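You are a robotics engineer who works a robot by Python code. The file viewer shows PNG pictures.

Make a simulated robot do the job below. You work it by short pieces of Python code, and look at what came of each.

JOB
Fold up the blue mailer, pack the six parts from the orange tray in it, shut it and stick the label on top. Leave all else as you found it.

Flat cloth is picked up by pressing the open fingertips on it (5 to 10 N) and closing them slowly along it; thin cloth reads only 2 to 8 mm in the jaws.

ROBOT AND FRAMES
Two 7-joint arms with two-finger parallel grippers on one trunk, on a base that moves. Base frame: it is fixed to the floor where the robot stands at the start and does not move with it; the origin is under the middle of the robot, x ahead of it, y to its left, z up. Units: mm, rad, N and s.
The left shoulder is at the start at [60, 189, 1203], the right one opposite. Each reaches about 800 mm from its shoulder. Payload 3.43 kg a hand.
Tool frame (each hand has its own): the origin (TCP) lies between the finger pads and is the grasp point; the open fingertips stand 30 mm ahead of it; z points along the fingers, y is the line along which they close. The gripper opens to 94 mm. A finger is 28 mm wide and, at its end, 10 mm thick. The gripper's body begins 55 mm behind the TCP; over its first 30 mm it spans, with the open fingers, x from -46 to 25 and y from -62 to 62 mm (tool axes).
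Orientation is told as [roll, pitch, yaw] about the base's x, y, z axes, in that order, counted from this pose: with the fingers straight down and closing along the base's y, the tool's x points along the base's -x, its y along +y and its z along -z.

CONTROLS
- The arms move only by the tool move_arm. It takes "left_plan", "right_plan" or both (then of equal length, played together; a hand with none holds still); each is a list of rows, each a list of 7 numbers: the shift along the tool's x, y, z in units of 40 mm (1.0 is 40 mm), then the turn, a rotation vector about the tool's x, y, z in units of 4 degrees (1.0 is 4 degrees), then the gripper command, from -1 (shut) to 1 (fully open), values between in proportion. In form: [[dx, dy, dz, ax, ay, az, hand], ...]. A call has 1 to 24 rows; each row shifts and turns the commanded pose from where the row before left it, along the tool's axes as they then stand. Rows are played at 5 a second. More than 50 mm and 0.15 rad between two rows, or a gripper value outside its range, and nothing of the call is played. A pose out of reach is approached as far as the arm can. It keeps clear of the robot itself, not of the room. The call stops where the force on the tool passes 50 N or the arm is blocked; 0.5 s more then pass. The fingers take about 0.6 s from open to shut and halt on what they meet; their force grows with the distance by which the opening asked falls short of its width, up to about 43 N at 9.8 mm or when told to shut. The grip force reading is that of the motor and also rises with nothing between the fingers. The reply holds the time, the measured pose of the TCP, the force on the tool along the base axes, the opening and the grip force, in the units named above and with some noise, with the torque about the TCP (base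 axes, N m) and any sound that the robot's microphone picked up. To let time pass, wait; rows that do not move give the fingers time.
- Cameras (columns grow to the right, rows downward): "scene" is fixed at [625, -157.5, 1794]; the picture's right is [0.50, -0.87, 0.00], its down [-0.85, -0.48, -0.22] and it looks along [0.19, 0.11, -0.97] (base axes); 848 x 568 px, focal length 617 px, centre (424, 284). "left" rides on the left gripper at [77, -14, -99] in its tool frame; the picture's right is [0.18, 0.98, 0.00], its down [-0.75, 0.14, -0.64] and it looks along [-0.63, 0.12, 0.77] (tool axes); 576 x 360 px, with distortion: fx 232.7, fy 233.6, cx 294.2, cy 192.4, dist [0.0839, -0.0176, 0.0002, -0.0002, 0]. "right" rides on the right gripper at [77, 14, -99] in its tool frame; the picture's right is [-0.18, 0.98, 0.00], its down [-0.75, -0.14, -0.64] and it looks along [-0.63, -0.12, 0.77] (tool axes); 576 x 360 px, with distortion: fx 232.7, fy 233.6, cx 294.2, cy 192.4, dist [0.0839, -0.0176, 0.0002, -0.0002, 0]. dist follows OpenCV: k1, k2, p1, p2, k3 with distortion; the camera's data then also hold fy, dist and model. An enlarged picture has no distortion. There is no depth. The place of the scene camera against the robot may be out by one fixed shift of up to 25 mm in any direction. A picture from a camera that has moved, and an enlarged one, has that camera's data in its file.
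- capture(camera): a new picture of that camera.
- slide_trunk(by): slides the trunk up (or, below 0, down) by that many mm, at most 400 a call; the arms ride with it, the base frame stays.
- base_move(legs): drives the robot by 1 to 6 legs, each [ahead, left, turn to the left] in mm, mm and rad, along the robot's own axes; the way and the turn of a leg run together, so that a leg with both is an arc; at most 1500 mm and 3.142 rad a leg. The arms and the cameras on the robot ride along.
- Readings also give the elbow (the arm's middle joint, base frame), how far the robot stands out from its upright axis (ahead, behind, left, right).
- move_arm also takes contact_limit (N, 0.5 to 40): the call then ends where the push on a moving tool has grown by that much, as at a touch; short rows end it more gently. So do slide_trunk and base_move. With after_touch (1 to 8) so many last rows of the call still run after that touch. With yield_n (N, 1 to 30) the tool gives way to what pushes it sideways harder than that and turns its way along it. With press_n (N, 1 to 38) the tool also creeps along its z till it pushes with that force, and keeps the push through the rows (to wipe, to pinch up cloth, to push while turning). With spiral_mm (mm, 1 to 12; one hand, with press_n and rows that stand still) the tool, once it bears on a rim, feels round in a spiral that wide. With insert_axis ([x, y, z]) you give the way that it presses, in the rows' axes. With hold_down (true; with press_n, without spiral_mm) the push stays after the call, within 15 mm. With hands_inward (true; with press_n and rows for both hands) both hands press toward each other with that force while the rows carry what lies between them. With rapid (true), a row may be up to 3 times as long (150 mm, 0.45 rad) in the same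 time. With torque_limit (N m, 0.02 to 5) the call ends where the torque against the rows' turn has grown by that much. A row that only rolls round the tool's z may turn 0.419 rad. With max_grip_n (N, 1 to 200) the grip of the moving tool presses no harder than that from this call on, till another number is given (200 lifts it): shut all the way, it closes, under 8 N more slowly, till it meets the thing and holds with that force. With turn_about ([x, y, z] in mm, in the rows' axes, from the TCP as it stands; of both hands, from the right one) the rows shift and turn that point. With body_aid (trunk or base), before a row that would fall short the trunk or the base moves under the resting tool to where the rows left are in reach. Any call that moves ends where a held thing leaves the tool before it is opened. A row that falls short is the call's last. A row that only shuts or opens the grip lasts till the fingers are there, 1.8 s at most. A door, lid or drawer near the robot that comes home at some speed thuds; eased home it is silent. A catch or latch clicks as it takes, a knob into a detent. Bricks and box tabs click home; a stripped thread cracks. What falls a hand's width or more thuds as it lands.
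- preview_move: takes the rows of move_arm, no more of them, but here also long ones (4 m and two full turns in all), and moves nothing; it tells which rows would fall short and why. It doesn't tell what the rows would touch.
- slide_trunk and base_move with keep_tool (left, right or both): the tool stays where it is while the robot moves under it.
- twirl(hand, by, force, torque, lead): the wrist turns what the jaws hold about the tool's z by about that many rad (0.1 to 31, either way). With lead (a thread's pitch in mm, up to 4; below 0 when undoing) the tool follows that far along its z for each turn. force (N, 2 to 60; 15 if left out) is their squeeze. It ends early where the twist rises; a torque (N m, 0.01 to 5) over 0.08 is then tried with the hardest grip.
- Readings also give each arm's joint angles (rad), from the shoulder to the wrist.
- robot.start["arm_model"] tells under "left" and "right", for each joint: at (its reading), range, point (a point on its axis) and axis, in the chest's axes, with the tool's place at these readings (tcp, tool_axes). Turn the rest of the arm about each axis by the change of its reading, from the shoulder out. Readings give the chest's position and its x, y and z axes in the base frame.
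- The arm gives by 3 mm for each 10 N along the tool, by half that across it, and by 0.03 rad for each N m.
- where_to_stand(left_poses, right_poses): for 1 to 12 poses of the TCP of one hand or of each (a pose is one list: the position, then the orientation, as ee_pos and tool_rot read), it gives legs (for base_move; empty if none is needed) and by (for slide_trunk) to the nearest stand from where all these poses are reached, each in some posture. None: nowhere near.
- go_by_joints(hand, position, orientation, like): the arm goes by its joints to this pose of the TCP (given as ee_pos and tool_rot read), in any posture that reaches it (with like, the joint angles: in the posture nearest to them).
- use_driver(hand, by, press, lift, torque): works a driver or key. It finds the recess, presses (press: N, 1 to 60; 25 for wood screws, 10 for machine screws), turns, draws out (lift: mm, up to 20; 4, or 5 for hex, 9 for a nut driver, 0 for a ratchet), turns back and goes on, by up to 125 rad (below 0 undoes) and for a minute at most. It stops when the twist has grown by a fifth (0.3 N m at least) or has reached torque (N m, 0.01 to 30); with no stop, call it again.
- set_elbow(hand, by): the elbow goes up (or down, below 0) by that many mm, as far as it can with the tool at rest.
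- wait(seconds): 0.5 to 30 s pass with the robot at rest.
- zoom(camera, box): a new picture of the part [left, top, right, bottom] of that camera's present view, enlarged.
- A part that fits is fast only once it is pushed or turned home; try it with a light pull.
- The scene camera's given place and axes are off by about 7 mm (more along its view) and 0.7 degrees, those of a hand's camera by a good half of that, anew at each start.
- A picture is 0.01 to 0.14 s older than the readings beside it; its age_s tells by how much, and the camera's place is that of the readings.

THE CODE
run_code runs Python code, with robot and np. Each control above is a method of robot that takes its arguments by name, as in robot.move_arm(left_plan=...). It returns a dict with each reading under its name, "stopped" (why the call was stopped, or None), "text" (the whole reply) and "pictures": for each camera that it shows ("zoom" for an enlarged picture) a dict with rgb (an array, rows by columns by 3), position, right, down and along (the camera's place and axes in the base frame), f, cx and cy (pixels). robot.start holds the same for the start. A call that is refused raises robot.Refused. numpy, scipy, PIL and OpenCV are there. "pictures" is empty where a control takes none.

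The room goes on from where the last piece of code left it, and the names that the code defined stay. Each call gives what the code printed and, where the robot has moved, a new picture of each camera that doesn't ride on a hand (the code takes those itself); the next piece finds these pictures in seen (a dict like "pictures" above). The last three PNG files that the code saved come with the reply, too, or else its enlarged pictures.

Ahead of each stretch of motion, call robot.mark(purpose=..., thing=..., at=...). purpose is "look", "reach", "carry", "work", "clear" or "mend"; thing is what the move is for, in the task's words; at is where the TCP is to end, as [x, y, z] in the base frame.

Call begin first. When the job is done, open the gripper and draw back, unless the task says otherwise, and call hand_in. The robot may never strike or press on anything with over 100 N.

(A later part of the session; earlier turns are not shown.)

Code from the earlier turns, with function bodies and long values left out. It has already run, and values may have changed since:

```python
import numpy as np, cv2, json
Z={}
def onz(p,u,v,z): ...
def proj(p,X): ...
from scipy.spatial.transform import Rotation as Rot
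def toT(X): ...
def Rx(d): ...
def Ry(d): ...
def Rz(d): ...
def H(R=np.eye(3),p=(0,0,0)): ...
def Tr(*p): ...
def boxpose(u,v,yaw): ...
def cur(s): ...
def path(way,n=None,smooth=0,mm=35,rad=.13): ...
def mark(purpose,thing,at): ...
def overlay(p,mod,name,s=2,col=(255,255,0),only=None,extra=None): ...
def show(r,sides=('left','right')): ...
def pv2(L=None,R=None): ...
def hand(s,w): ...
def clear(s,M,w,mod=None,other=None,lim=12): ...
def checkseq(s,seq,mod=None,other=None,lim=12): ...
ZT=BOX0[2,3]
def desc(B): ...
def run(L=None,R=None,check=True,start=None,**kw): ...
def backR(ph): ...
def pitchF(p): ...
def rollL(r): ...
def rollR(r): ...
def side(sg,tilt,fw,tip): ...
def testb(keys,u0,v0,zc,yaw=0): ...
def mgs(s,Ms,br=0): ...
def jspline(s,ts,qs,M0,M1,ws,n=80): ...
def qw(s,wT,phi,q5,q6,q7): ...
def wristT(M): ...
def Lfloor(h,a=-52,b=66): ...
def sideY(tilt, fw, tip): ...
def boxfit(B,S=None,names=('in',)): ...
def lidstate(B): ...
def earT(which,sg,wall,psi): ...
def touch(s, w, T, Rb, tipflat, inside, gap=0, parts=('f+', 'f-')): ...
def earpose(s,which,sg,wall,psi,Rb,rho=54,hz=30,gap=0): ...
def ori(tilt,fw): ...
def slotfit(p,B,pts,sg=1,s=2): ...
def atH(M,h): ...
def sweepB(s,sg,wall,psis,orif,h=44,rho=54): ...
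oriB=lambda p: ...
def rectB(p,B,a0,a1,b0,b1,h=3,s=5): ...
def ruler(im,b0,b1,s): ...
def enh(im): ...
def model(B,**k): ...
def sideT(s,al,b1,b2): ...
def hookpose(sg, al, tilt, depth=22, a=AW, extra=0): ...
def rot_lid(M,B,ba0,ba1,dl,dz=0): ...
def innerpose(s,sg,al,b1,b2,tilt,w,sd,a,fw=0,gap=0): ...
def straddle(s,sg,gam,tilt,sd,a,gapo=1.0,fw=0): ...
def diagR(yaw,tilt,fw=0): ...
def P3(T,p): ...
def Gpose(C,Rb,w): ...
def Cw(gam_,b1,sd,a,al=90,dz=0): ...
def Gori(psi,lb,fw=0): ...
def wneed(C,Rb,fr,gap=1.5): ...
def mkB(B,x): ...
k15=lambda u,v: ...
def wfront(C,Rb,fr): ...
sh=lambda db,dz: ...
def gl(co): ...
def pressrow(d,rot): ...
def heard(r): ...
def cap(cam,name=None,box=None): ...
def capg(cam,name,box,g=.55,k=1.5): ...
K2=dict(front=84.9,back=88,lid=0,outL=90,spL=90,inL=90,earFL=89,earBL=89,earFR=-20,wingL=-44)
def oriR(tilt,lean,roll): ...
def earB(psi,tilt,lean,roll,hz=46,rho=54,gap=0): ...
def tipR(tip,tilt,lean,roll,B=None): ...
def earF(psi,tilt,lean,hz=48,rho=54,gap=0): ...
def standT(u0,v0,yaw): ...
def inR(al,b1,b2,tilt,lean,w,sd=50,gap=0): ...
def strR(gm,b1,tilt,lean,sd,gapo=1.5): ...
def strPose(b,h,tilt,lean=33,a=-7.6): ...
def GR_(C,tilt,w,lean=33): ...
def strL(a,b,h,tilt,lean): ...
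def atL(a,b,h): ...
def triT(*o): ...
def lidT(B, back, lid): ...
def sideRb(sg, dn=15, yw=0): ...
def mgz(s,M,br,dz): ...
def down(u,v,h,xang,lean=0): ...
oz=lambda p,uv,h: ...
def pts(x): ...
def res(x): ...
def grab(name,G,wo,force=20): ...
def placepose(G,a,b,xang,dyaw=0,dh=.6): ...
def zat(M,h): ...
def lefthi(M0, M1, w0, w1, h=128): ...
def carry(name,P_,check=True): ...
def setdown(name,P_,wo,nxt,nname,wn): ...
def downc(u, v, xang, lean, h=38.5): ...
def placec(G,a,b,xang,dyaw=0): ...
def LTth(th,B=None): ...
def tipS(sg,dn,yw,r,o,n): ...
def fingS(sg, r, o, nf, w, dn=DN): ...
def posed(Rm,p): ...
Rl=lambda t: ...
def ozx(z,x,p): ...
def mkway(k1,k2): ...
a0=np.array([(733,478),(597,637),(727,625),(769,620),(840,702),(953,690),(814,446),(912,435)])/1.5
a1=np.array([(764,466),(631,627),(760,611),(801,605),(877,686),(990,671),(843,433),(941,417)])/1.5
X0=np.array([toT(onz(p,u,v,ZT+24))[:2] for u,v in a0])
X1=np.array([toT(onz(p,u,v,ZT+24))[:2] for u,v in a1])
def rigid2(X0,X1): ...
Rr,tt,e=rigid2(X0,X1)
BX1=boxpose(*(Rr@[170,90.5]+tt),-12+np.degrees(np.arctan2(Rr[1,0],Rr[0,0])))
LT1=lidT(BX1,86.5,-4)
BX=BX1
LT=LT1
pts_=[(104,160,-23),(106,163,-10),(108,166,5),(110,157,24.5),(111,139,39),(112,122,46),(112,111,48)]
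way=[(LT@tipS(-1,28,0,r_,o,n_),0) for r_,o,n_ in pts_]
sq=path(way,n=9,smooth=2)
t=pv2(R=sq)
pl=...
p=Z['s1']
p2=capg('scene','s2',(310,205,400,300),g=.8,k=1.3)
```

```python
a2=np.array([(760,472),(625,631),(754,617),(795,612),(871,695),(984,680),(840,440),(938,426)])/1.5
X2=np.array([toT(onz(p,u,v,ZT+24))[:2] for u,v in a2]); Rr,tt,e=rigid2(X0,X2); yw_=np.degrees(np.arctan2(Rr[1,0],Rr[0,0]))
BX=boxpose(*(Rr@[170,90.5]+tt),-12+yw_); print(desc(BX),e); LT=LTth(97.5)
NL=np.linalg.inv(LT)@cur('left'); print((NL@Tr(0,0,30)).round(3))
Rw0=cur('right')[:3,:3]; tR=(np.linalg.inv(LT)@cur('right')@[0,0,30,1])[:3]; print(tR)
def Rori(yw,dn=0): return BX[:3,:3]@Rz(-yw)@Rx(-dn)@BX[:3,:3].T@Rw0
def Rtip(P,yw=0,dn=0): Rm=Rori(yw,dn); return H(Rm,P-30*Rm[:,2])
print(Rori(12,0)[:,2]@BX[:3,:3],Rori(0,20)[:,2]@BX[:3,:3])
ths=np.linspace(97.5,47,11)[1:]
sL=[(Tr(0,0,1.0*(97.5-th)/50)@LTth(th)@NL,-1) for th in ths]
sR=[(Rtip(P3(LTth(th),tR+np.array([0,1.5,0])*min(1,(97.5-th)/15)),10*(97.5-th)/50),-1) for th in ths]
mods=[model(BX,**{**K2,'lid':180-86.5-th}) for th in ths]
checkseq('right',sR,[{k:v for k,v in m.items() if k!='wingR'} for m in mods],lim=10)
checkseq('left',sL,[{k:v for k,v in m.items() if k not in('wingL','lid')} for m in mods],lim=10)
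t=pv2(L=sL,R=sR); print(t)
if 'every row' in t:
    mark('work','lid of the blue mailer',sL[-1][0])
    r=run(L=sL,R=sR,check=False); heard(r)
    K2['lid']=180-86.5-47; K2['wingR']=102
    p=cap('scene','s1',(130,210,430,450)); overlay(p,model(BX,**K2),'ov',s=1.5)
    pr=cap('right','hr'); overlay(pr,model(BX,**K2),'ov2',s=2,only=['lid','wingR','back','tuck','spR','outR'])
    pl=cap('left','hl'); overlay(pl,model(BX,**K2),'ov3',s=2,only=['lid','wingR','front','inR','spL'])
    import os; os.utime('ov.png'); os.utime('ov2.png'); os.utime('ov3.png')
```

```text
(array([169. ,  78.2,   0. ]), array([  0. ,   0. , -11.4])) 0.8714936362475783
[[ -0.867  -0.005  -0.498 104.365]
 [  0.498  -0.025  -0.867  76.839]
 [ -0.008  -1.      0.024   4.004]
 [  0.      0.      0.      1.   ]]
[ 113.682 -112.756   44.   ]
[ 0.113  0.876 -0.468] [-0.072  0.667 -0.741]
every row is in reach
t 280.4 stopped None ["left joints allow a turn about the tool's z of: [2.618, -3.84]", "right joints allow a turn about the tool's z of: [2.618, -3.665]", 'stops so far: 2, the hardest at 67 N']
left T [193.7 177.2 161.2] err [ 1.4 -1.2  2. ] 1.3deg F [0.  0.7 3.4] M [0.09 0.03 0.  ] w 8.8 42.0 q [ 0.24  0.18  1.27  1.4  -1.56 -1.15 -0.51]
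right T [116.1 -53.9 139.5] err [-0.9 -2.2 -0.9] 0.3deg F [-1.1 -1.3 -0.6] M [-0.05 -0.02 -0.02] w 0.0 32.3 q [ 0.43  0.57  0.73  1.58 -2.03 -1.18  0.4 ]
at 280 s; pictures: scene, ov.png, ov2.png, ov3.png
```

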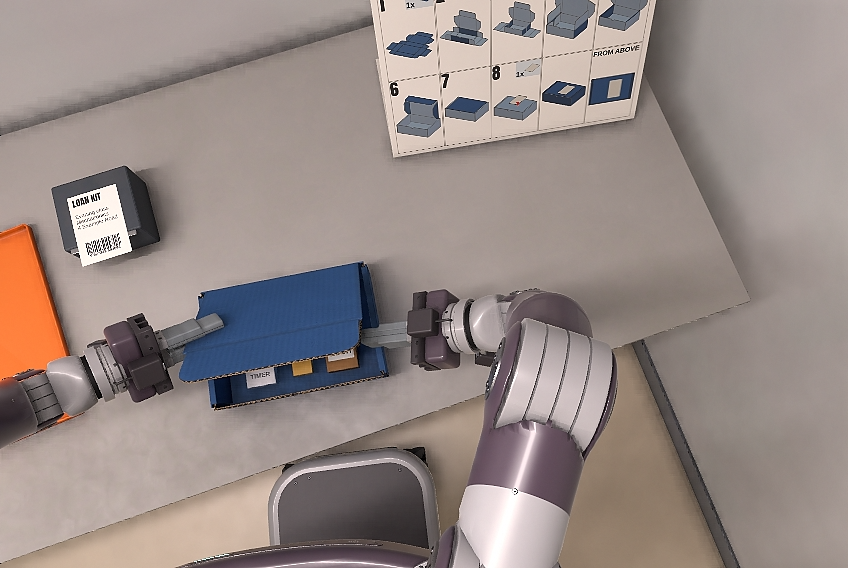

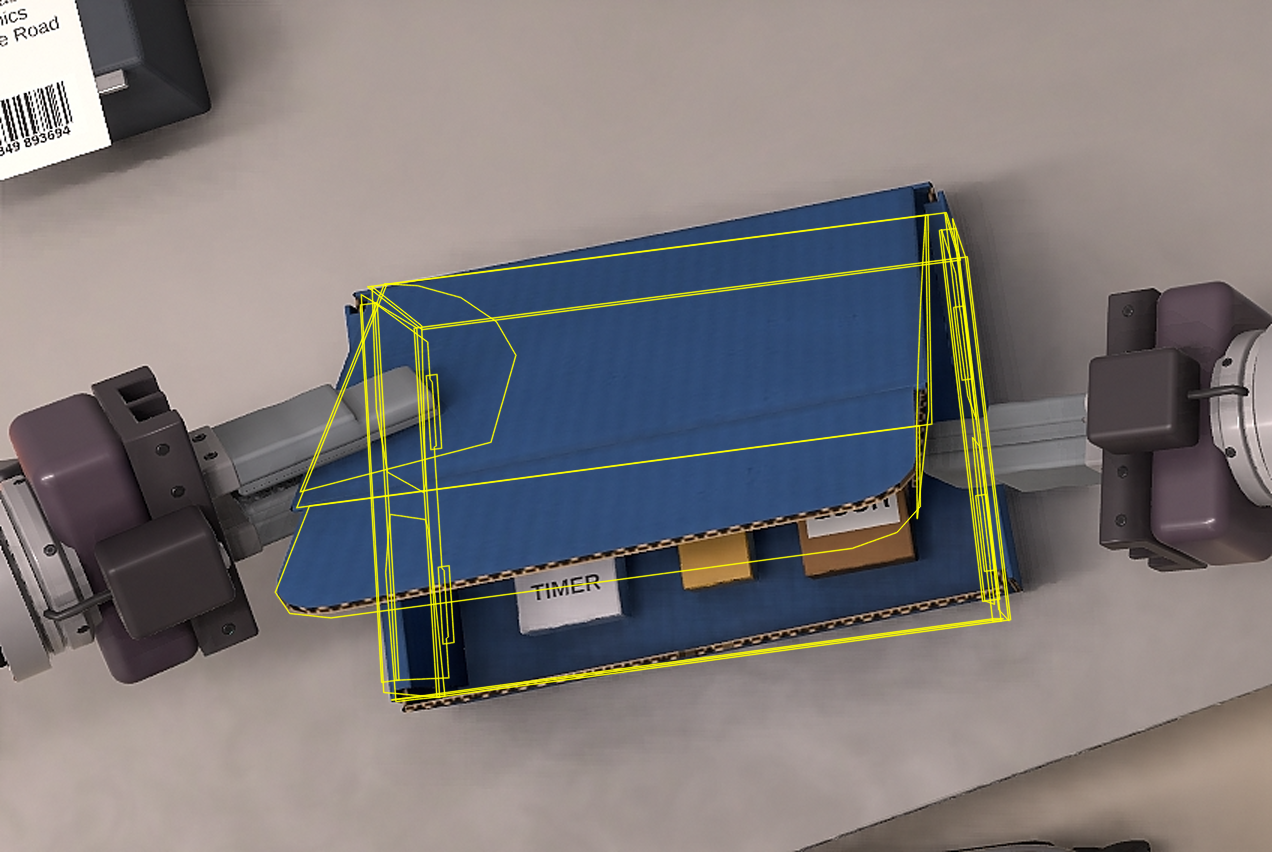

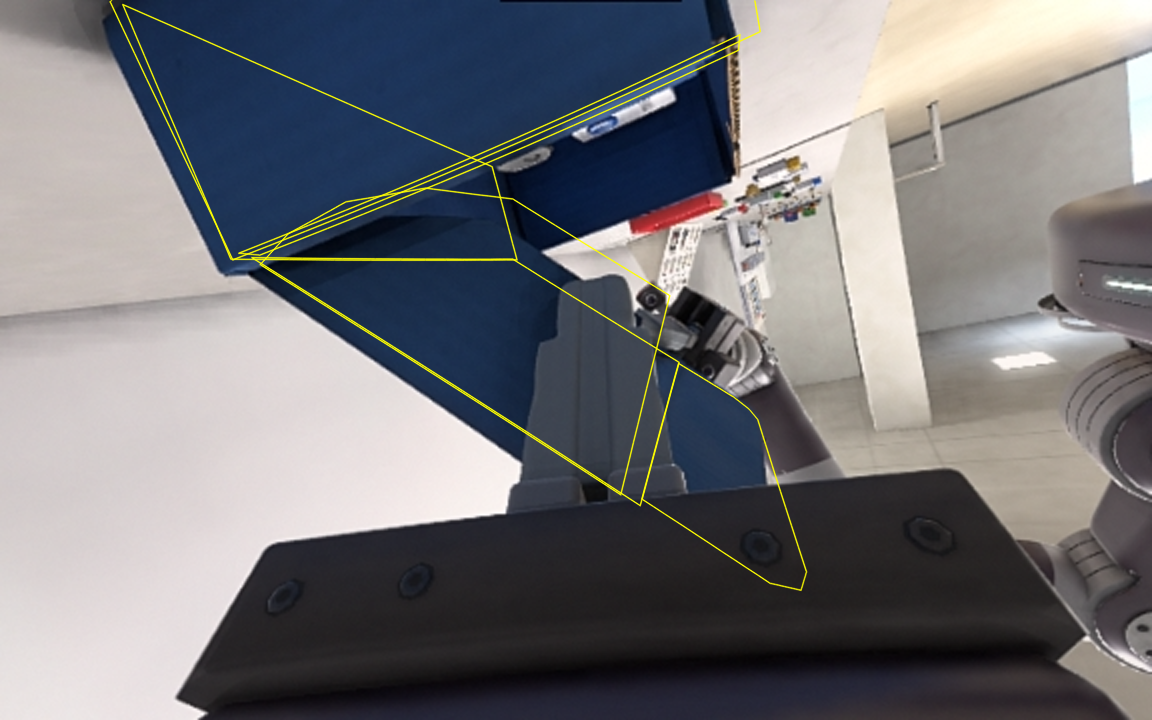

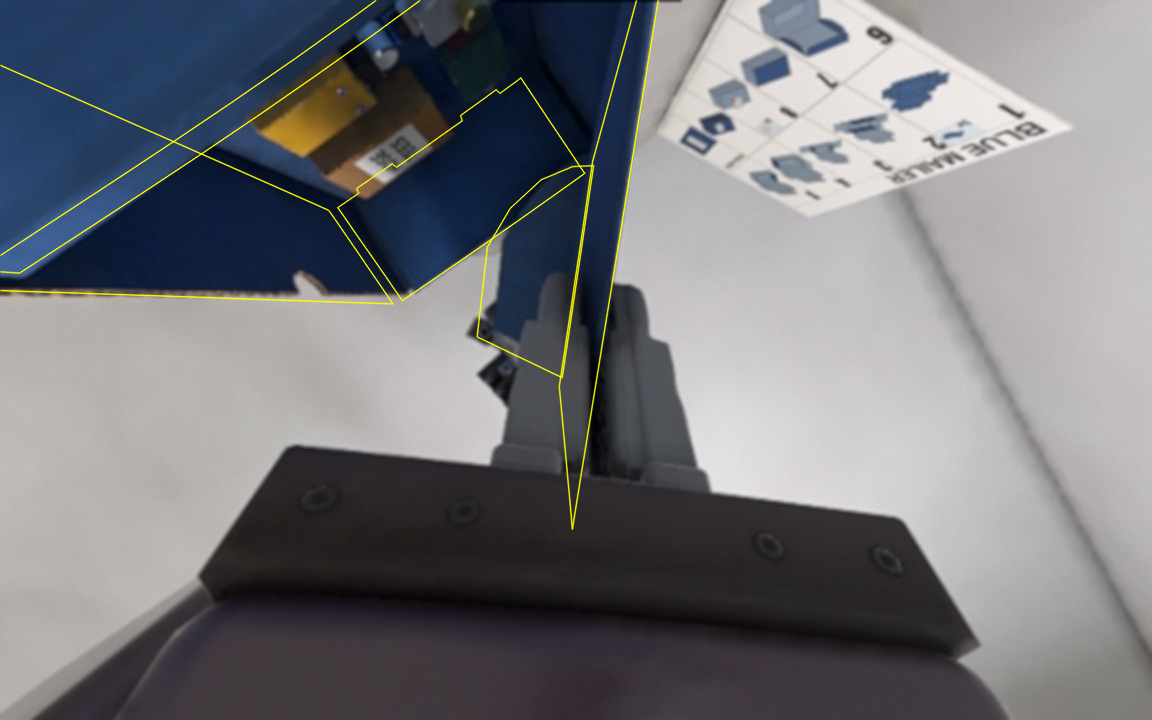

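```python
from scipy.optimize import least_squares
ps,pr,pl=Z['s1'],Z['hr'],Z['hl']
def up2(uv,s): return (np.array(uv,float)+.5)/s-.5
obs=[(ps,'back',3-2,up2((930,186),1.5),.5),(ps,'back',2,up2((356,294),1.5),.5),(ps,'front',2,up2((404,708),1.5),.5),(ps,'front',1,up2((1013,587),1.5),.5),
 (ps,'lid',1,up2((925,389),1.5),.5),(ps,'lid',2,up2((297,498),1.5),.3),
 (pr,'back',1,up2((224,271),2),1.5),(pr,'back',0,up2((110,20),2),1.5),(pr,'front',1,up2((735,39),2),1.5),(pr,'front',2,up2((737,176),2),1.5),
 (pl,'front',1,up2((397,295),2),1.5),(pl,'inR',0,up2((404,291),2),1.5),(pl,'inR',11,up2((586,153),2),1.5)]
def mkB6(x): return BX@H(Rot.from_euler('xyz',[x[4],x[5],x[2]],degrees=True).as_matrix(),(x[0],x[1],x[6]))
def resf(x,free=1):
    m=model(mkB6(x),**{**K2,'lid':180-86.5-x[3],'off':0})
    o=[w*(proj(p_,m[n][i])[0]-uv+(x[7:9] if p_ is ps else 0)) for p_,n,i,uv,w in obs]
    return np.r_[np.concatenate(o),x[4:7]*free,x[7:9]*.2]
for fr in(100,.3):
    s_=least_squares(resf,[0,0,3,47,0,0,0,0,0],args=(fr,)); print(s_.x.round(1),np.abs(s_.fun).max().round(1),s_.fun.round(0))
    if fr==100: x100=s_.x
BX2=mkB6(x100); th2=x100[3]; print(desc(BX2))
K3={**K2,'lid':180-86.5-th2}
overlay(ps,model(BX2,**K3),'ov',s=1.5); overlay(pr,model(BX2,**K3),'ov2',s=2,only=['lid','wingR','back','tuck','spR','outR']); overlay(pl,model(BX2,**K3),'ov3',s=2,only=['lid','wingR','front','inR','spL'])
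for s in('left','right'): print((np.linalg.inv(LTth(th2,BX2))@cur(s)@Tr(0,0,30)).round(3))
```

```text
[ 3.4  0.2  2.6 48.3 -0.   0.  -0.   1.  -1.4] 7.8 [ 2.  1.  1. -2. -0. -1. -4.  3.  2. -1. -0.  0. -2. -3.  5.  4.  0. -7. -3.  3.  5.  1.  7.  2.  7.  8. -0.  0. -0.  0. -0.]
[ 2.4 -0.4  2.8 47.6 -1.   0.6 -2.4  1.9 -2.9] 7.2 [ 1.  1.  2. -1.  1. -1. -4.  2. -0. -0. -0.  1. -1. -5.  4.  0. -0. -3. -3. -2.  5.  2.  7.  2.  6.  6. -0.  0. -1.  0. -1.]
(array([172.3,  77.8,  -0. ]), array([-0. ,  0. , -8.7]))
[[ -0.872   0.024  -0.489 104.819]
 [  0.488  -0.05   -0.872  75.419]
 [ -0.045  -0.998   0.032   2.804]
 [  0.      0.      0.      1.   ]]
[[  -0.515    0.742   -0.429  118.131]
 [  -0.438    0.202    0.876 -112.387]
 [   0.737    0.639    0.221   54.02 ]
 [   0.       0.       0.       1.   ]]
at 280 s; pictures: ov.png, ov2.png, ov3.png
```

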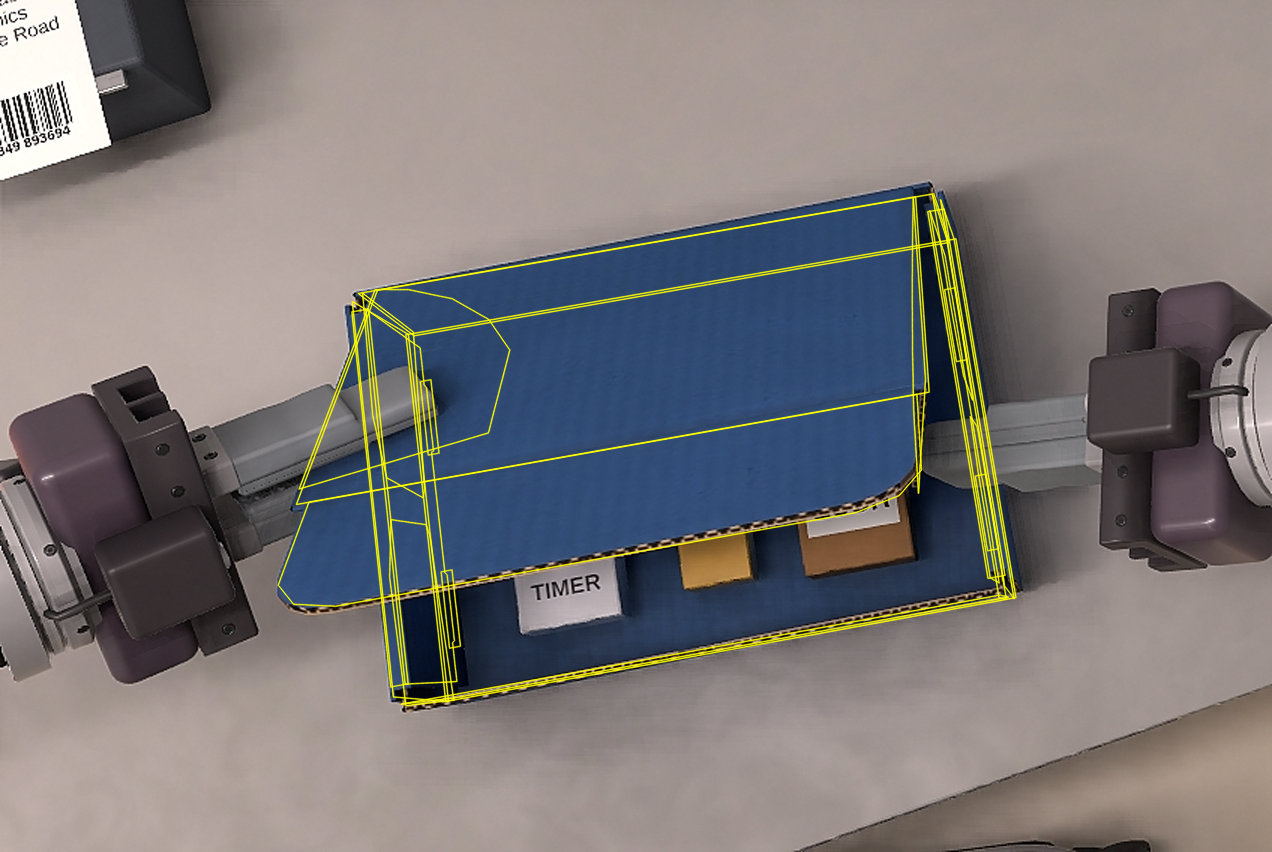

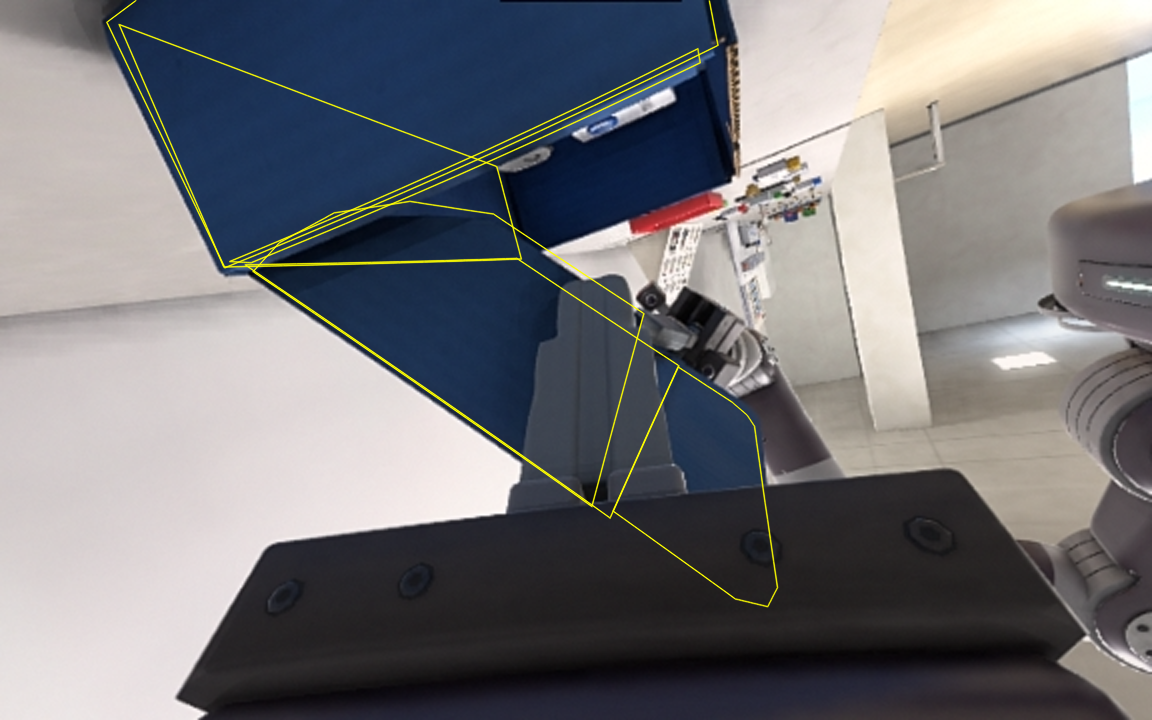

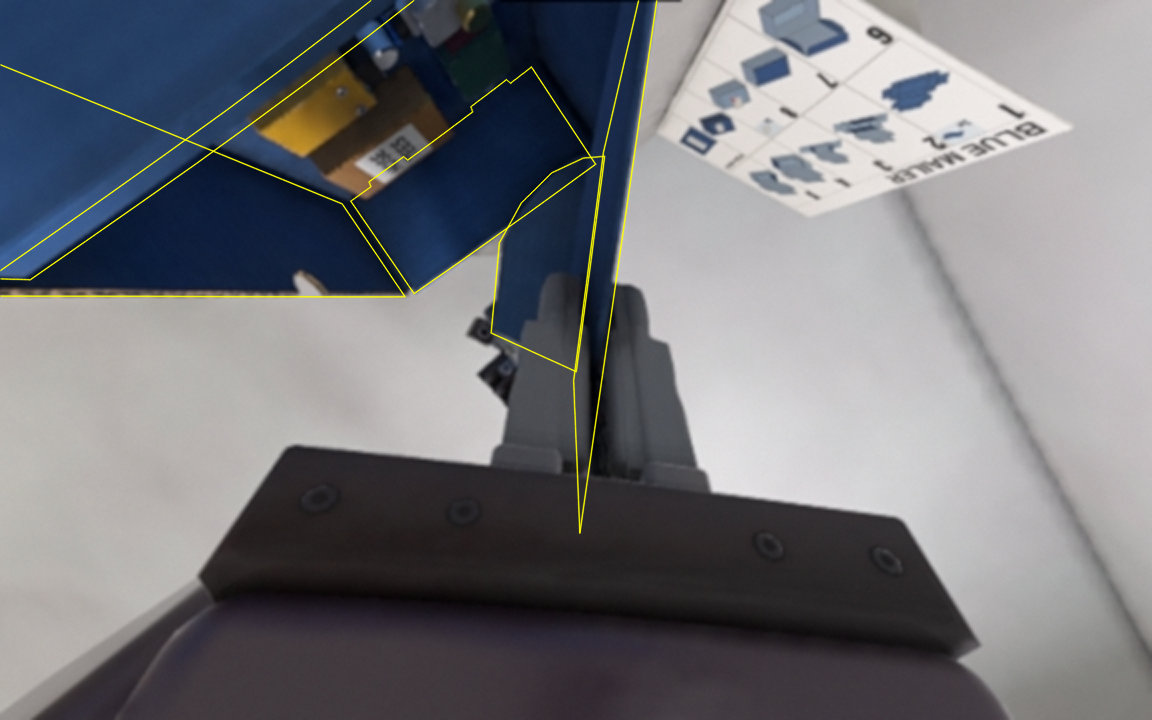

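```python
BX=BX2; K2=dict(K3); K2['wingR']=89; K2['front']=85.5
LT=LTth(th2); NL=np.linalg.inv(LT)@cur('left')
def tuckT(th,ps_): return LTth(th)@Tr(158.4,0,0)@H(Ry(-ps_))
print((np.linalg.inv(LT)@tuckT(th2,90)).round(2))
def Rtuck(th,ps_,rho,yw,gap=0,o=72):
    T=tuckT(th,ps_); M=Rtip(P3(T,(rho,-o,0)),yw); hd=hand('right',0); P_=np.vstack([hd['f+'],hd['f-']])
    N=np.linalg.inv(T)@M; F=P_@N[:3,:3].T+N[:3,3]; ok=(F[:,0]>0)&(F[:,0]<67)&(np.abs(F[:,1])<110)
    i=np.argmax(np.where(ok,F[:,2],-1e9))
    return Tr(*(T[:3,2]*(-F[i,2]-1.0-gap)))@M,F[i,:2]
steps=[(48.3,0,50,10),(48,14,50,10),(47,28,50,11),(46,42,50,12),(44.5,56,49,13),(43,69,48,14),(41,81,46,15),(39,91,43,16),(36,99,40,17),(32,102,37,18),(28,102,35,19),(24.5,102,34,20),(21,101,33,20)]
sw=[]
for th,ps_,rho,yw in steps:
    M,c=Rtuck(th,ps_,rho,yw); sw.append(M); print(th,ps_,c.round(0),(np.linalg.inv(BX)@M@[0,0,30,1])[:3].round(0),'tuck tip',(np.linalg.inv(BX)@tuckT(th,ps_)@[67,0,0,1])[[0,2]].round(0))
Mpre=Rtuck(48.3,0,48,10,gap=9,o=92)[0]
way=[(cur('right'),0),(Rtip(P3(LT,(138,-138,44)),10),0),(Rtip(P3(LT,(185,-140,-6)),10),0),(Rtuck(48.3,0,44,10,gap=12,o=108)[0],0),(Rtuck(48.3,0,49,10,gap=6,o=80)[0],0)]
sA=path(way,n=7,smooth=6)
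checkseq('right',sA,model(BX,**K2),lim=10)
sR=sA+[(M,-1) for M in sw[1:]]
sL=[(cur('left'),-1)]*len(sA)+[(Tr(0,0,1.0*(th2-s[0])/28)@LTth(s[0])@NL,-1) for s in steps[1:]]
mods=[model(BX,**{**K2,'lid':180-86.5-s[0],'tuck':s[1]}) for s in steps[1:]]
checkseq('right',sR[len(sA):],[{k:v for k,v in m.items() if k!='tuck'} for m in mods],lim=12)
checkseq('left',sL[len(sA):],[{k:v for k,v in m.items() if k not in('wingL','lid')} for m in mods],lim=12)
print(len(sR),pv2(L=sL,R=sR))
```

```text
[[  0.    0.   -1.  158.4]
 [  0.    1.    0.   -0. ]
 [  1.    0.    0.   -0. ]
 [  0.    0.    0.    1. ]]
48.3 0 [ 50. -76.] [-39. -72. 241.] tuck tip [-63. 241.]
48 14 [ 54. -76.] [-51. -72. 233.] tuck tip [-75. 228.]
47 28 [ 58. -76.] [-63. -72. 220.] tuck tip [-84. 211.]
46 42 [ 43. -80.] [-72. -72. 205.] tuck tip [-90. 192.]
44.5 56 [ 45. -81.] [-77. -72. 190.] tuck tip [-92. 171.]
43 69 [ 48. -81.] [-79. -72. 174.] tuck tip [-89. 152.]
41 81 [ 50. -81.] [-78. -72. 159.] tuck tip [-84. 134.]
39 91 [ 50. -81.] [-74. -72. 148.] tuck tip [-77. 120.]
36 99 [ 49. -81.] [-70. -72. 136.] tuck tip [-72. 107.]
32 102 [ 48. -81.] [-70. -72. 126.] tuck tip [-70.  94.]
28 102 [ 21. -70.] [-73. -72. 117.] tuck tip [-71.  83.]
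24.5 102 [ 20. -70.] [-76. -72. 108.] tuck tip [-72.  73.]
21 101 [ 20. -70.] [-79. -72. 100.] tuck tip [-73.  64.]
right 0 {'f+/wingR': 9.9}
right 5 {'f+/tuck': 8.8}
right 6 {'f+/tuck': 7.9}
right 9 {'f-/lid': 11.8}
right 10 {'f-/lid': 11.1}
right 11 {'f-/lid': 10.1}
19 every row is in reach
at 280 s; pictures: scene
```

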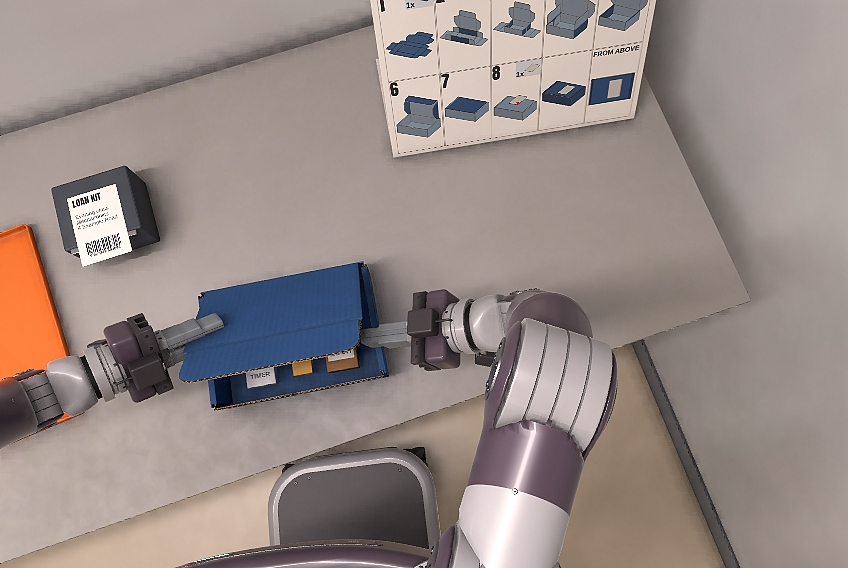

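```python
def Rtip(P,yw=0,dn=0,ro=0): Rm=BX[:3,:3]@Ry(-ro)@BX[:3,:3].T@Rori(yw,dn); return H(Rm,P-30*Rm[:,2])
def Rtuck(th,ps_,rho,yw,gap=0,o=72,ro=0):
    T=tuckT(th,ps_); M=Rtip(P3(T,(rho,-o,0)),yw,0,ro); hd=hand('right',0); P_=np.vstack([hd['f+'],hd['f-']])
    N=np.linalg.inv(T)@M; F=P_@N[:3,:3].T+N[:3,3]; ok=(F[:,0]>0)&(F[:,0]<67)&(np.abs(F[:,1])<110)
    i=np.argmax(np.where(ok,F[:,2],-1e9))
    return Tr(*(T[:3,2]*(-F[i,2]-1.0-gap)))@M,F[i,:2]
steps=[(48.3,0,50,10,0),(48,14,50,10,0),(47,28,49,11,0),(46,42,49,12,0),(44.5,56,48,13,0),(43,69,46,14,2),(41,81,44,14,5),(38.5,91,41,15,8),(35,99,38,15,11),(30.5,103,36,15,14)]
sw=[]
for th,ps_,rho,yw,ro in steps+[(25,103,35,15,16),(21,102,34,15,17)]:
    M,c=Rtuck(th,ps_,rho,yw,ro=ro); sw.append(M); print(th,ps_,c.round(0),(np.linalg.inv(BX)@M@[0,0,30,1])[:3].round(0),(M[:3,2]@BX[:3,:3]).round(2))
sR=sA+[(M,-1) for M in sw[1:len(steps)]]
sL=[(cur('left'),-1)]*len(sA)+[(Tr(0,0,1.0*(th2-s[0])/28)@LTth(s[0])@NL,-1) for s in steps[1:]]
mods=[model(BX,**{**K2,'lid':180-86.5-s[0],'tuck':s[1]}) for s in steps[1:]]
checkseq('right',sR[len(sA):],[{k:v for k,v in m.items() if k!='tuck'} for m in mods],lim=10)
print(clear('right',sw[-1],0,{k:v for k,v in model(BX,**{**K2,'lid':93.5-21,'tuck':102}).items() if k!='tuck'},lim=14))
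t=pv2(L=sL,R=sR); print(t)
if 'every row' in t:
    mark('work','tuck flap of the lid',sR[-1][0])
    r=run(L=sL,R=sR,check=False); heard(r)
    K2['lid']=93.5-30.5; K2['tuck']=103
    p=cap('scene','s1',(130,210,430,450)); pr=cap('right','hr'); pl=cap('left','hl')
    overlay(p,model(BX,**K2),'ov',s=1.5,only=['lid','front','back','tuck','sp'])
    overlay(pr,model(BX,**K2),'ov2',s=2,only=['lid','wingR','front','tuck','spR'])
    overlay(pl,model(BX,**K2),'ov3',s=2,only=['lid','tuck','front','spL'])
```

```text
48.3 0 [ 50. -76.] [-39. -72. 241.] [ 0.12  0.87 -0.47]
48 14 [ 54. -76.] [-51. -72. 233.] [ 0.12  0.87 -0.47]
47 28 [ 57. -76.] [-62. -72. 220.] [ 0.14  0.87 -0.47]
46 42 [ 42. -80.] [-71. -72. 205.] [ 0.15  0.87 -0.47]
44.5 56 [ 44. -81.] [-76. -72. 190.] [ 0.17  0.87 -0.47]
43 69 [ 46. -81.] [-77. -72. 175.] [ 0.2   0.86 -0.46]
41 81 [ 47. -81.] [-76. -72. 161.] [ 0.22  0.86 -0.45]
38.5 91 [ 46. -81.] [-74. -72. 148.] [ 0.26  0.86 -0.44]
35 99 [ 45. -81.] [-72. -72. 136.] [ 0.28  0.86 -0.42]
30.5 103 [ 44. -81.] [-73. -72. 123.] [ 0.31  0.86 -0.41]
25 103 [ 44. -81.] [-76. -72. 109.] [ 0.32  0.86 -0.4 ]
21 102 [ 43. -81.] [-79. -72.  98.] [ 0.33  0.86 -0.39]
{'f+/front': 11.5}
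every row is in reach
t 284.2 stopped None ["left joints allow a turn about the tool's z of: [2.094, -4.363]", "right joints allow a turn about the tool's z of: [3.316, -3.142]", 'stops so far: 2, the hardest at 67 N']
left T [171.2 181.9 130.3] err [ 0.3  1.1 -2.6] 0.7deg F [2.8 1.7 0. ] M [ 0.51 -0.29  0.22] w 8.8 41.4 q [ 0.28  0.21  1.47  1.33 -1.4  -1.26 -1.01]
right T [ 75.6  -3.9 137.3] err [-0.6  2.5  1.9] 0.1deg F [-2.5 -1.   7. ] M [ 0.09 -0.07  0.01] w 0.0 32.8 q [ 0.44  0.38  0.99  1.78 -1.71 -1.15 -0.13]
at 284 s; pictures: scene, ov.png, ov2.png, ov3.png
```

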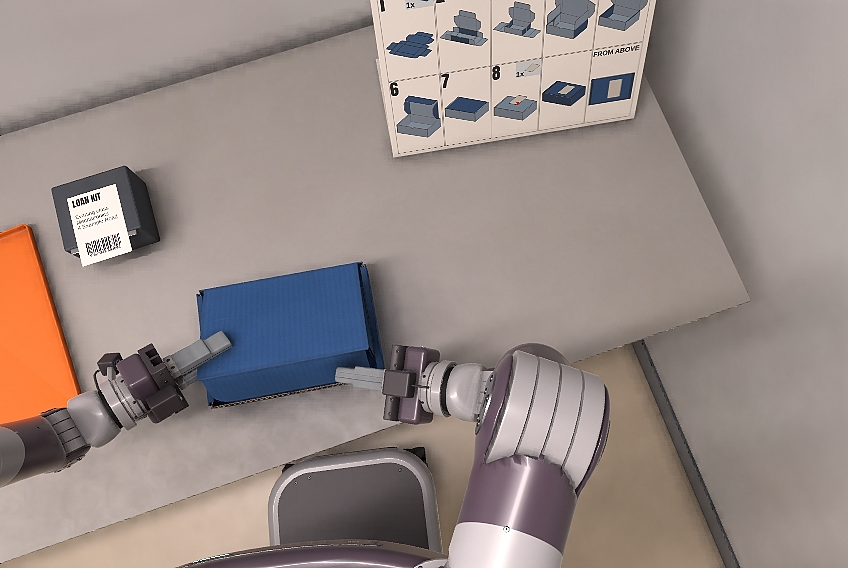

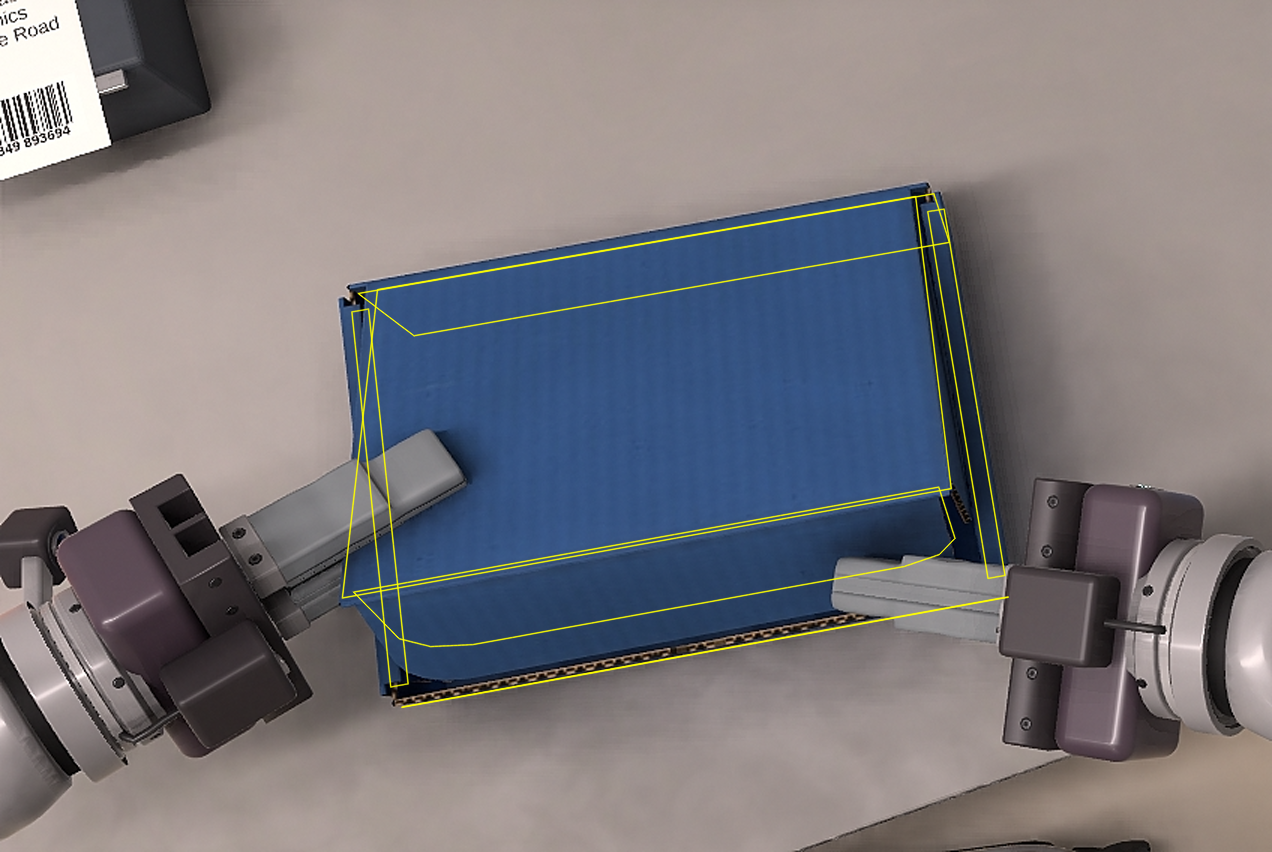

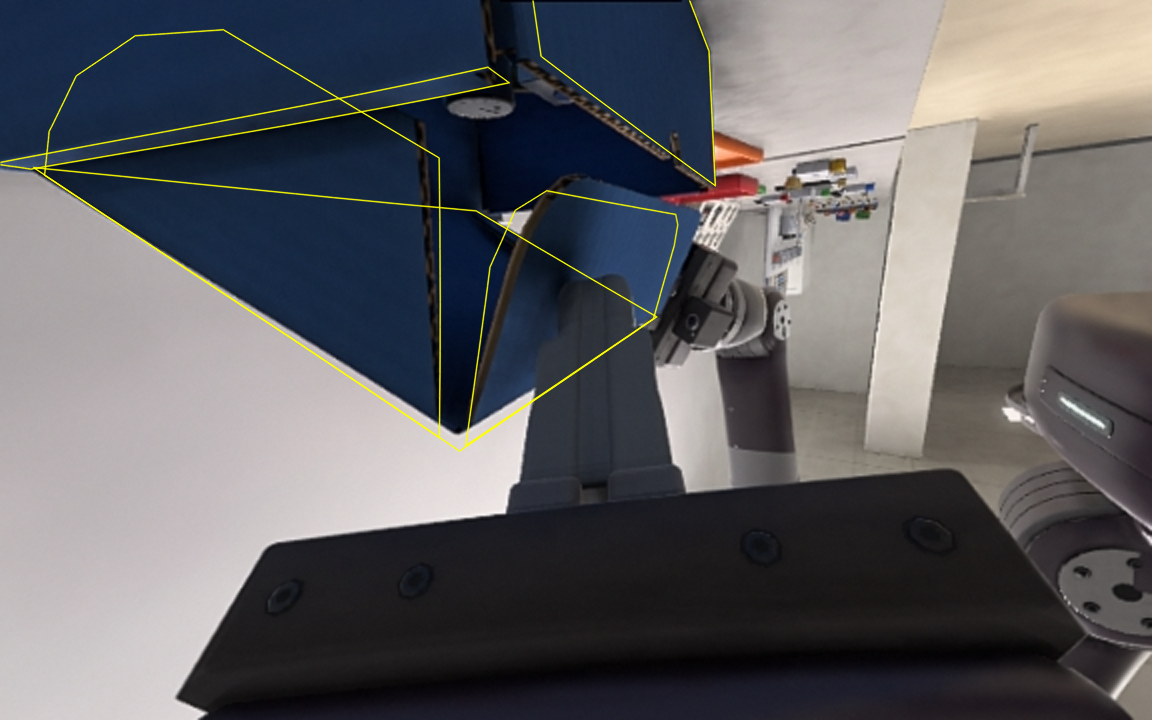

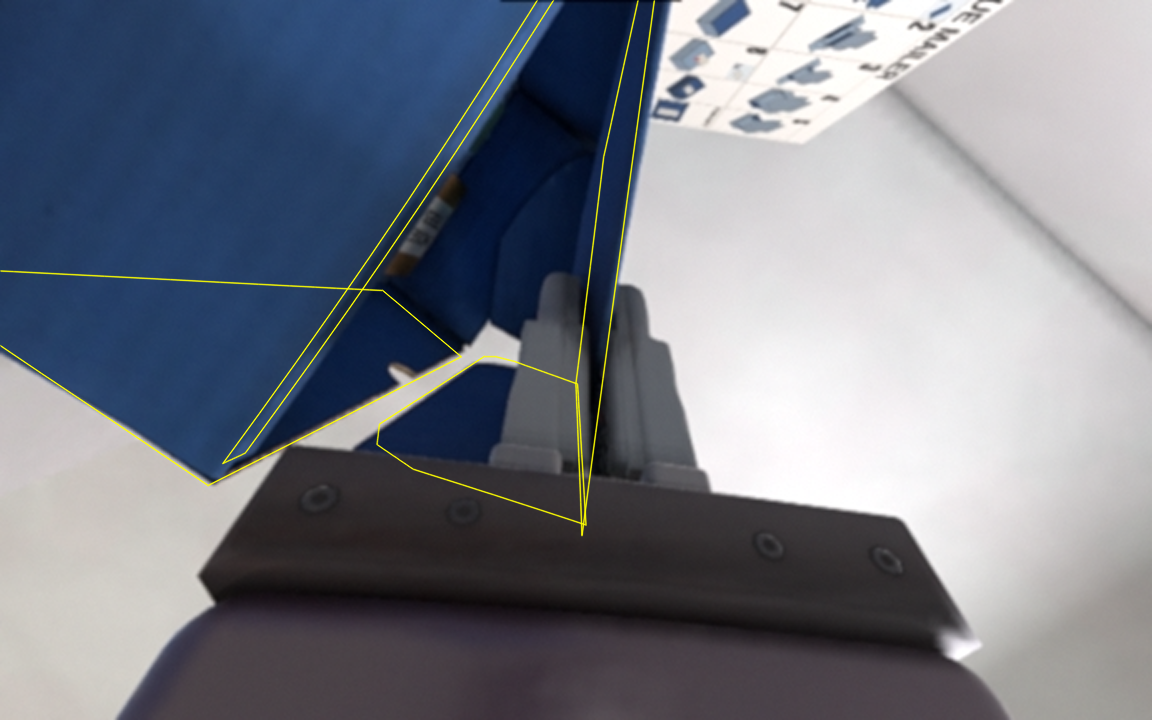

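```python
pz=capg('right','hrz',(180,0,390,230),g=.6,k=1.6)
ps2=capg('scene','s2',(190,330,330,424),g=.7,k=1.4)
pl2=capg('left','hlz',(80,120,320,270),g=.6,k=1.6)
for n in('hrz','s2','hlz'): print(Z[n]['rgb'].shape)
```

```text
(358, 576, 3)
(568, 848, 3)
(358, 576, 3)
at 284 s; pictures: hrz.png, s2.png, hlz.png
```

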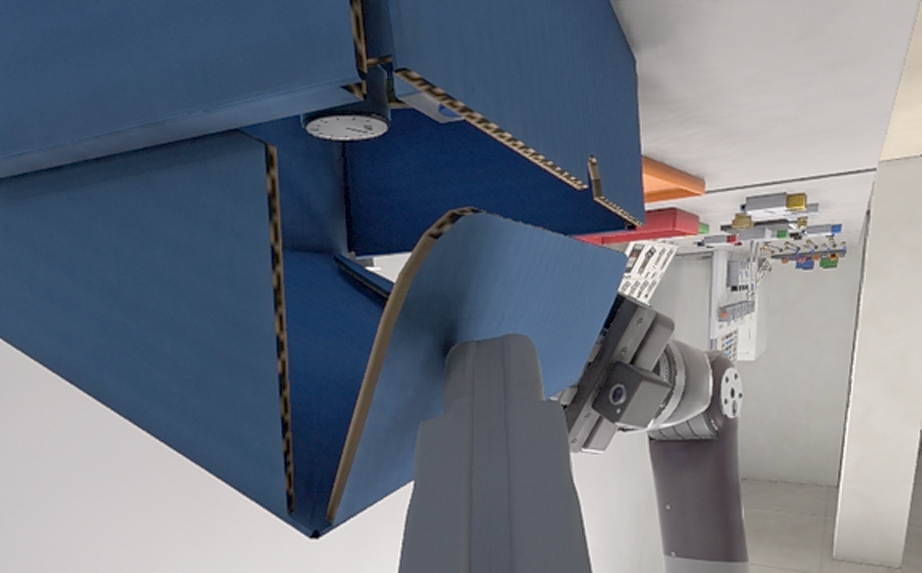

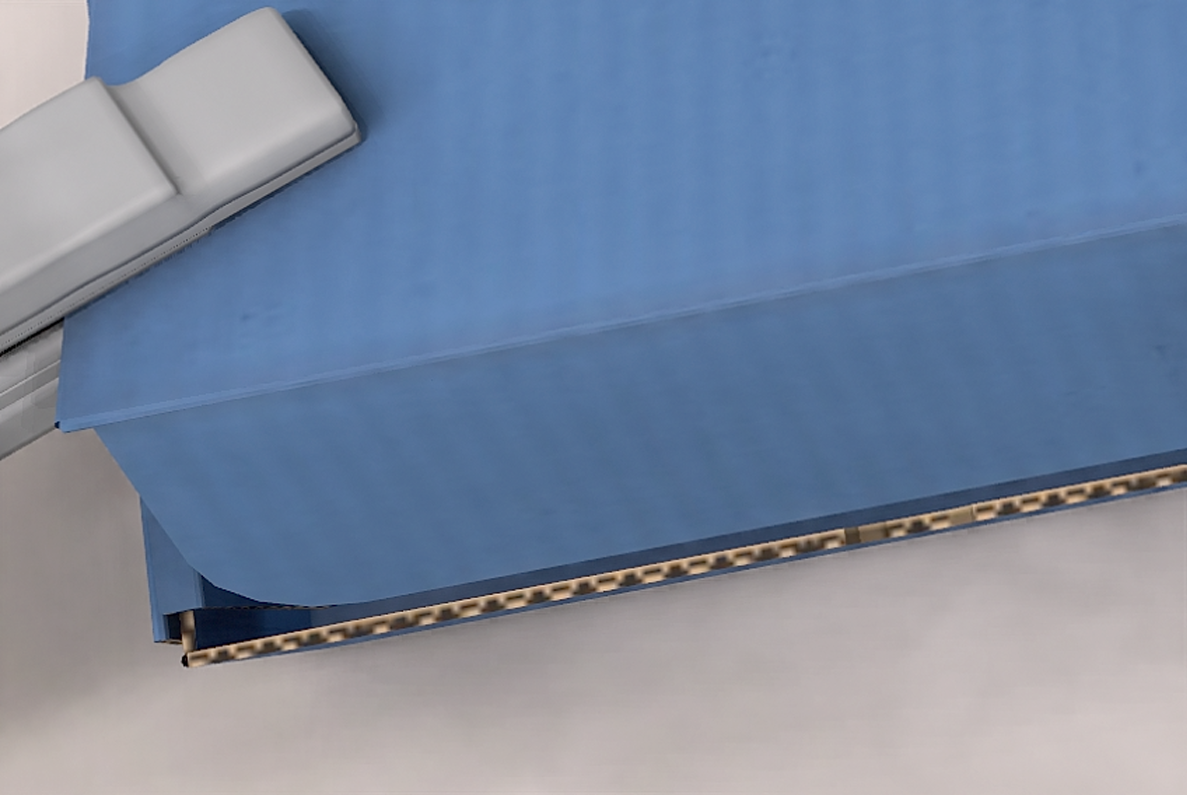

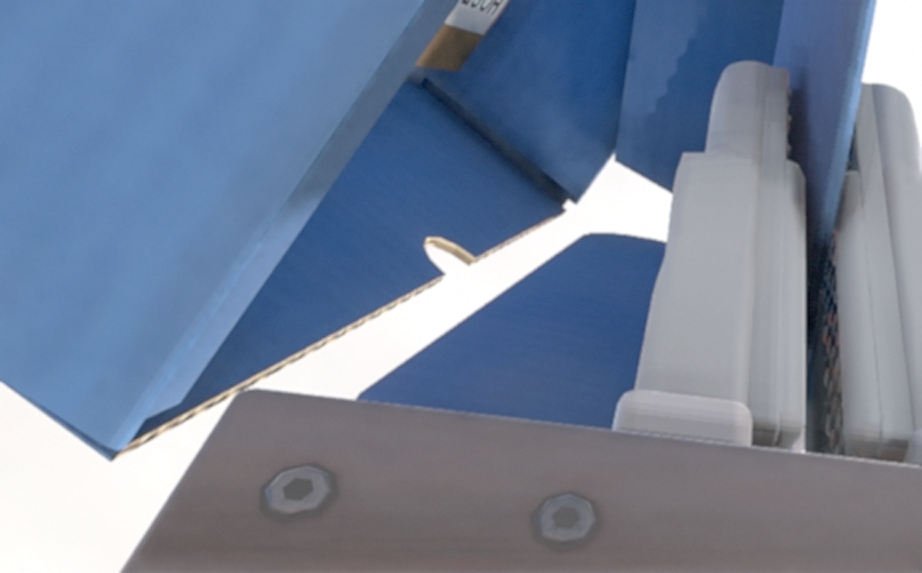

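```python
lines=[(pz,'tuck',3,4,[(478,209),(625,251)],1.6,-1),(pz,'front',1,2,[(405,73),(638,226)],1.6,0),
 (ps2,'tuck',3,4,[(370,602),(1180,450)],1.4,-1),(ps2,'front',1,2,[(200,657),(1180,472)],1.4,0),(ps2,'lid',1,2,[(600,327),(1180,220)],1.4,-.5),
 (pl2,'tuck',3,4,[(360,398),(580,238)],1.6,-.5),(pl2,'front',1,2,[(122,451),(560,212)],1.6,0)]
ptsx=[(pz,'lid',1,(313,532),1.6),(ps2,'lid',2,(62,426),1.4),(ps2,'front',2,(188,659),1.4),(pz,'front',1,(398,72),1.6),(pl2,'front',2,(116,455),1.6),(Z['s1'],'back',1,(927,187),1.5),(Z['s1'],'back',2,(350,287),1.5)]
def mmpp(p_,X): return np.linalg.norm(X-p_['position'])/p_['f']
def fitm(x,off=0): return model(BX@H(Rot.from_euler('xyz',[x[6],0,x[2]],degrees=True).as_matrix(),(x[0],x[1],0)),**{**K2,'lid':93.5-x[3],'tuck':x[4],'front':x[5],'off':off*1.5})
def resf(x):
    o=[]
    for p_,n,i,j,uvs,s,off in lines:
        m=fitm(x,off)[n]; sh_=np.r_[x[7:9],0]@BX[:3,:3].T if p_ is ps2 else 0
        A_,B_=proj(p_,m[[i,j]]+sh_); d=(B_-A_)/np.linalg.norm(B_-A_); k=mmpp(p_,m[[i,j]].mean(0))
        o+=[k*((up2(uv,s)-A_)@[-d[1],d[0]]) for uv in uvs]
    m=fitm(x)
    for p_,n,i,uv,s in ptsx:
        sh_=np.r_[x[7:9],0]@BX[:3,:3].T if (p_ is ps2 or p_ is Z['s1']) else 0
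        o+=list(.6*mmpp(p_,m[n][i])*(proj(p_,m[n][i]+sh_)[0]-up2(uv,s)))
    return np.r_[o,x[6]*1.,(x[7:9]-[1.5,1.5])*.4,(x[5]-86)*.3]
s_=least_squares(resf,[0,0,0,30,93,86,0,0,0]); print(s_.x.round(1),s_.fun.round(1))
x=s_.x; BX3=mkB(BX,x[:3]); m=fitm(x); i3=np.linalg.inv(BX3)
print('tuck tip',P3(i3,m['tuck'][3]).round(1),P3(i3,m['tuck'][4]).round(1),'front top',P3(i3,m['front'][1]).round(1))
print('R tip',(i3@cur('right')@[0,0,30,1]).round(1)); print((np.linalg.inv(LTth(x[3],BX3))@cur('left')@Tr(0,0,30)).round(3))
overlay(pz,m,'ov2',s=1.6,only=['lid','wingR','front','tuck'])
```

```text
[ 2.   2.   0.5 28.  92.8 87.4  0.4 -0.6  0.8] [ 0.6 -0.6  0.4  0.6  0.1 -0.2  0.  -0.1 -0.4 -0.6  0.1  0.1 -0.9  0.2  0.   0.   0.3  0.2  0.3 -0.  -0.2 -0.6 -0.3 -0.3 -0.4  0.2 -0.1  1.1  0.4 -0.8 -0.3
  0.4]
tuck tip [-81.9 -87.6  85.5] [-81.9  86.4  86.8] front top [ -85.7 -123.    71.7]
R tip [-76.6 -70.9 125.1   1. ]
[[ -0.874  -0.012  -0.485 104.93 ]
 [  0.485  -0.062  -0.872  74.72 ]
 [ -0.02   -0.998   0.06    0.624]
 [  0.      0.      0.      1.   ]]
at 284 s; pictures: ov2.png
```

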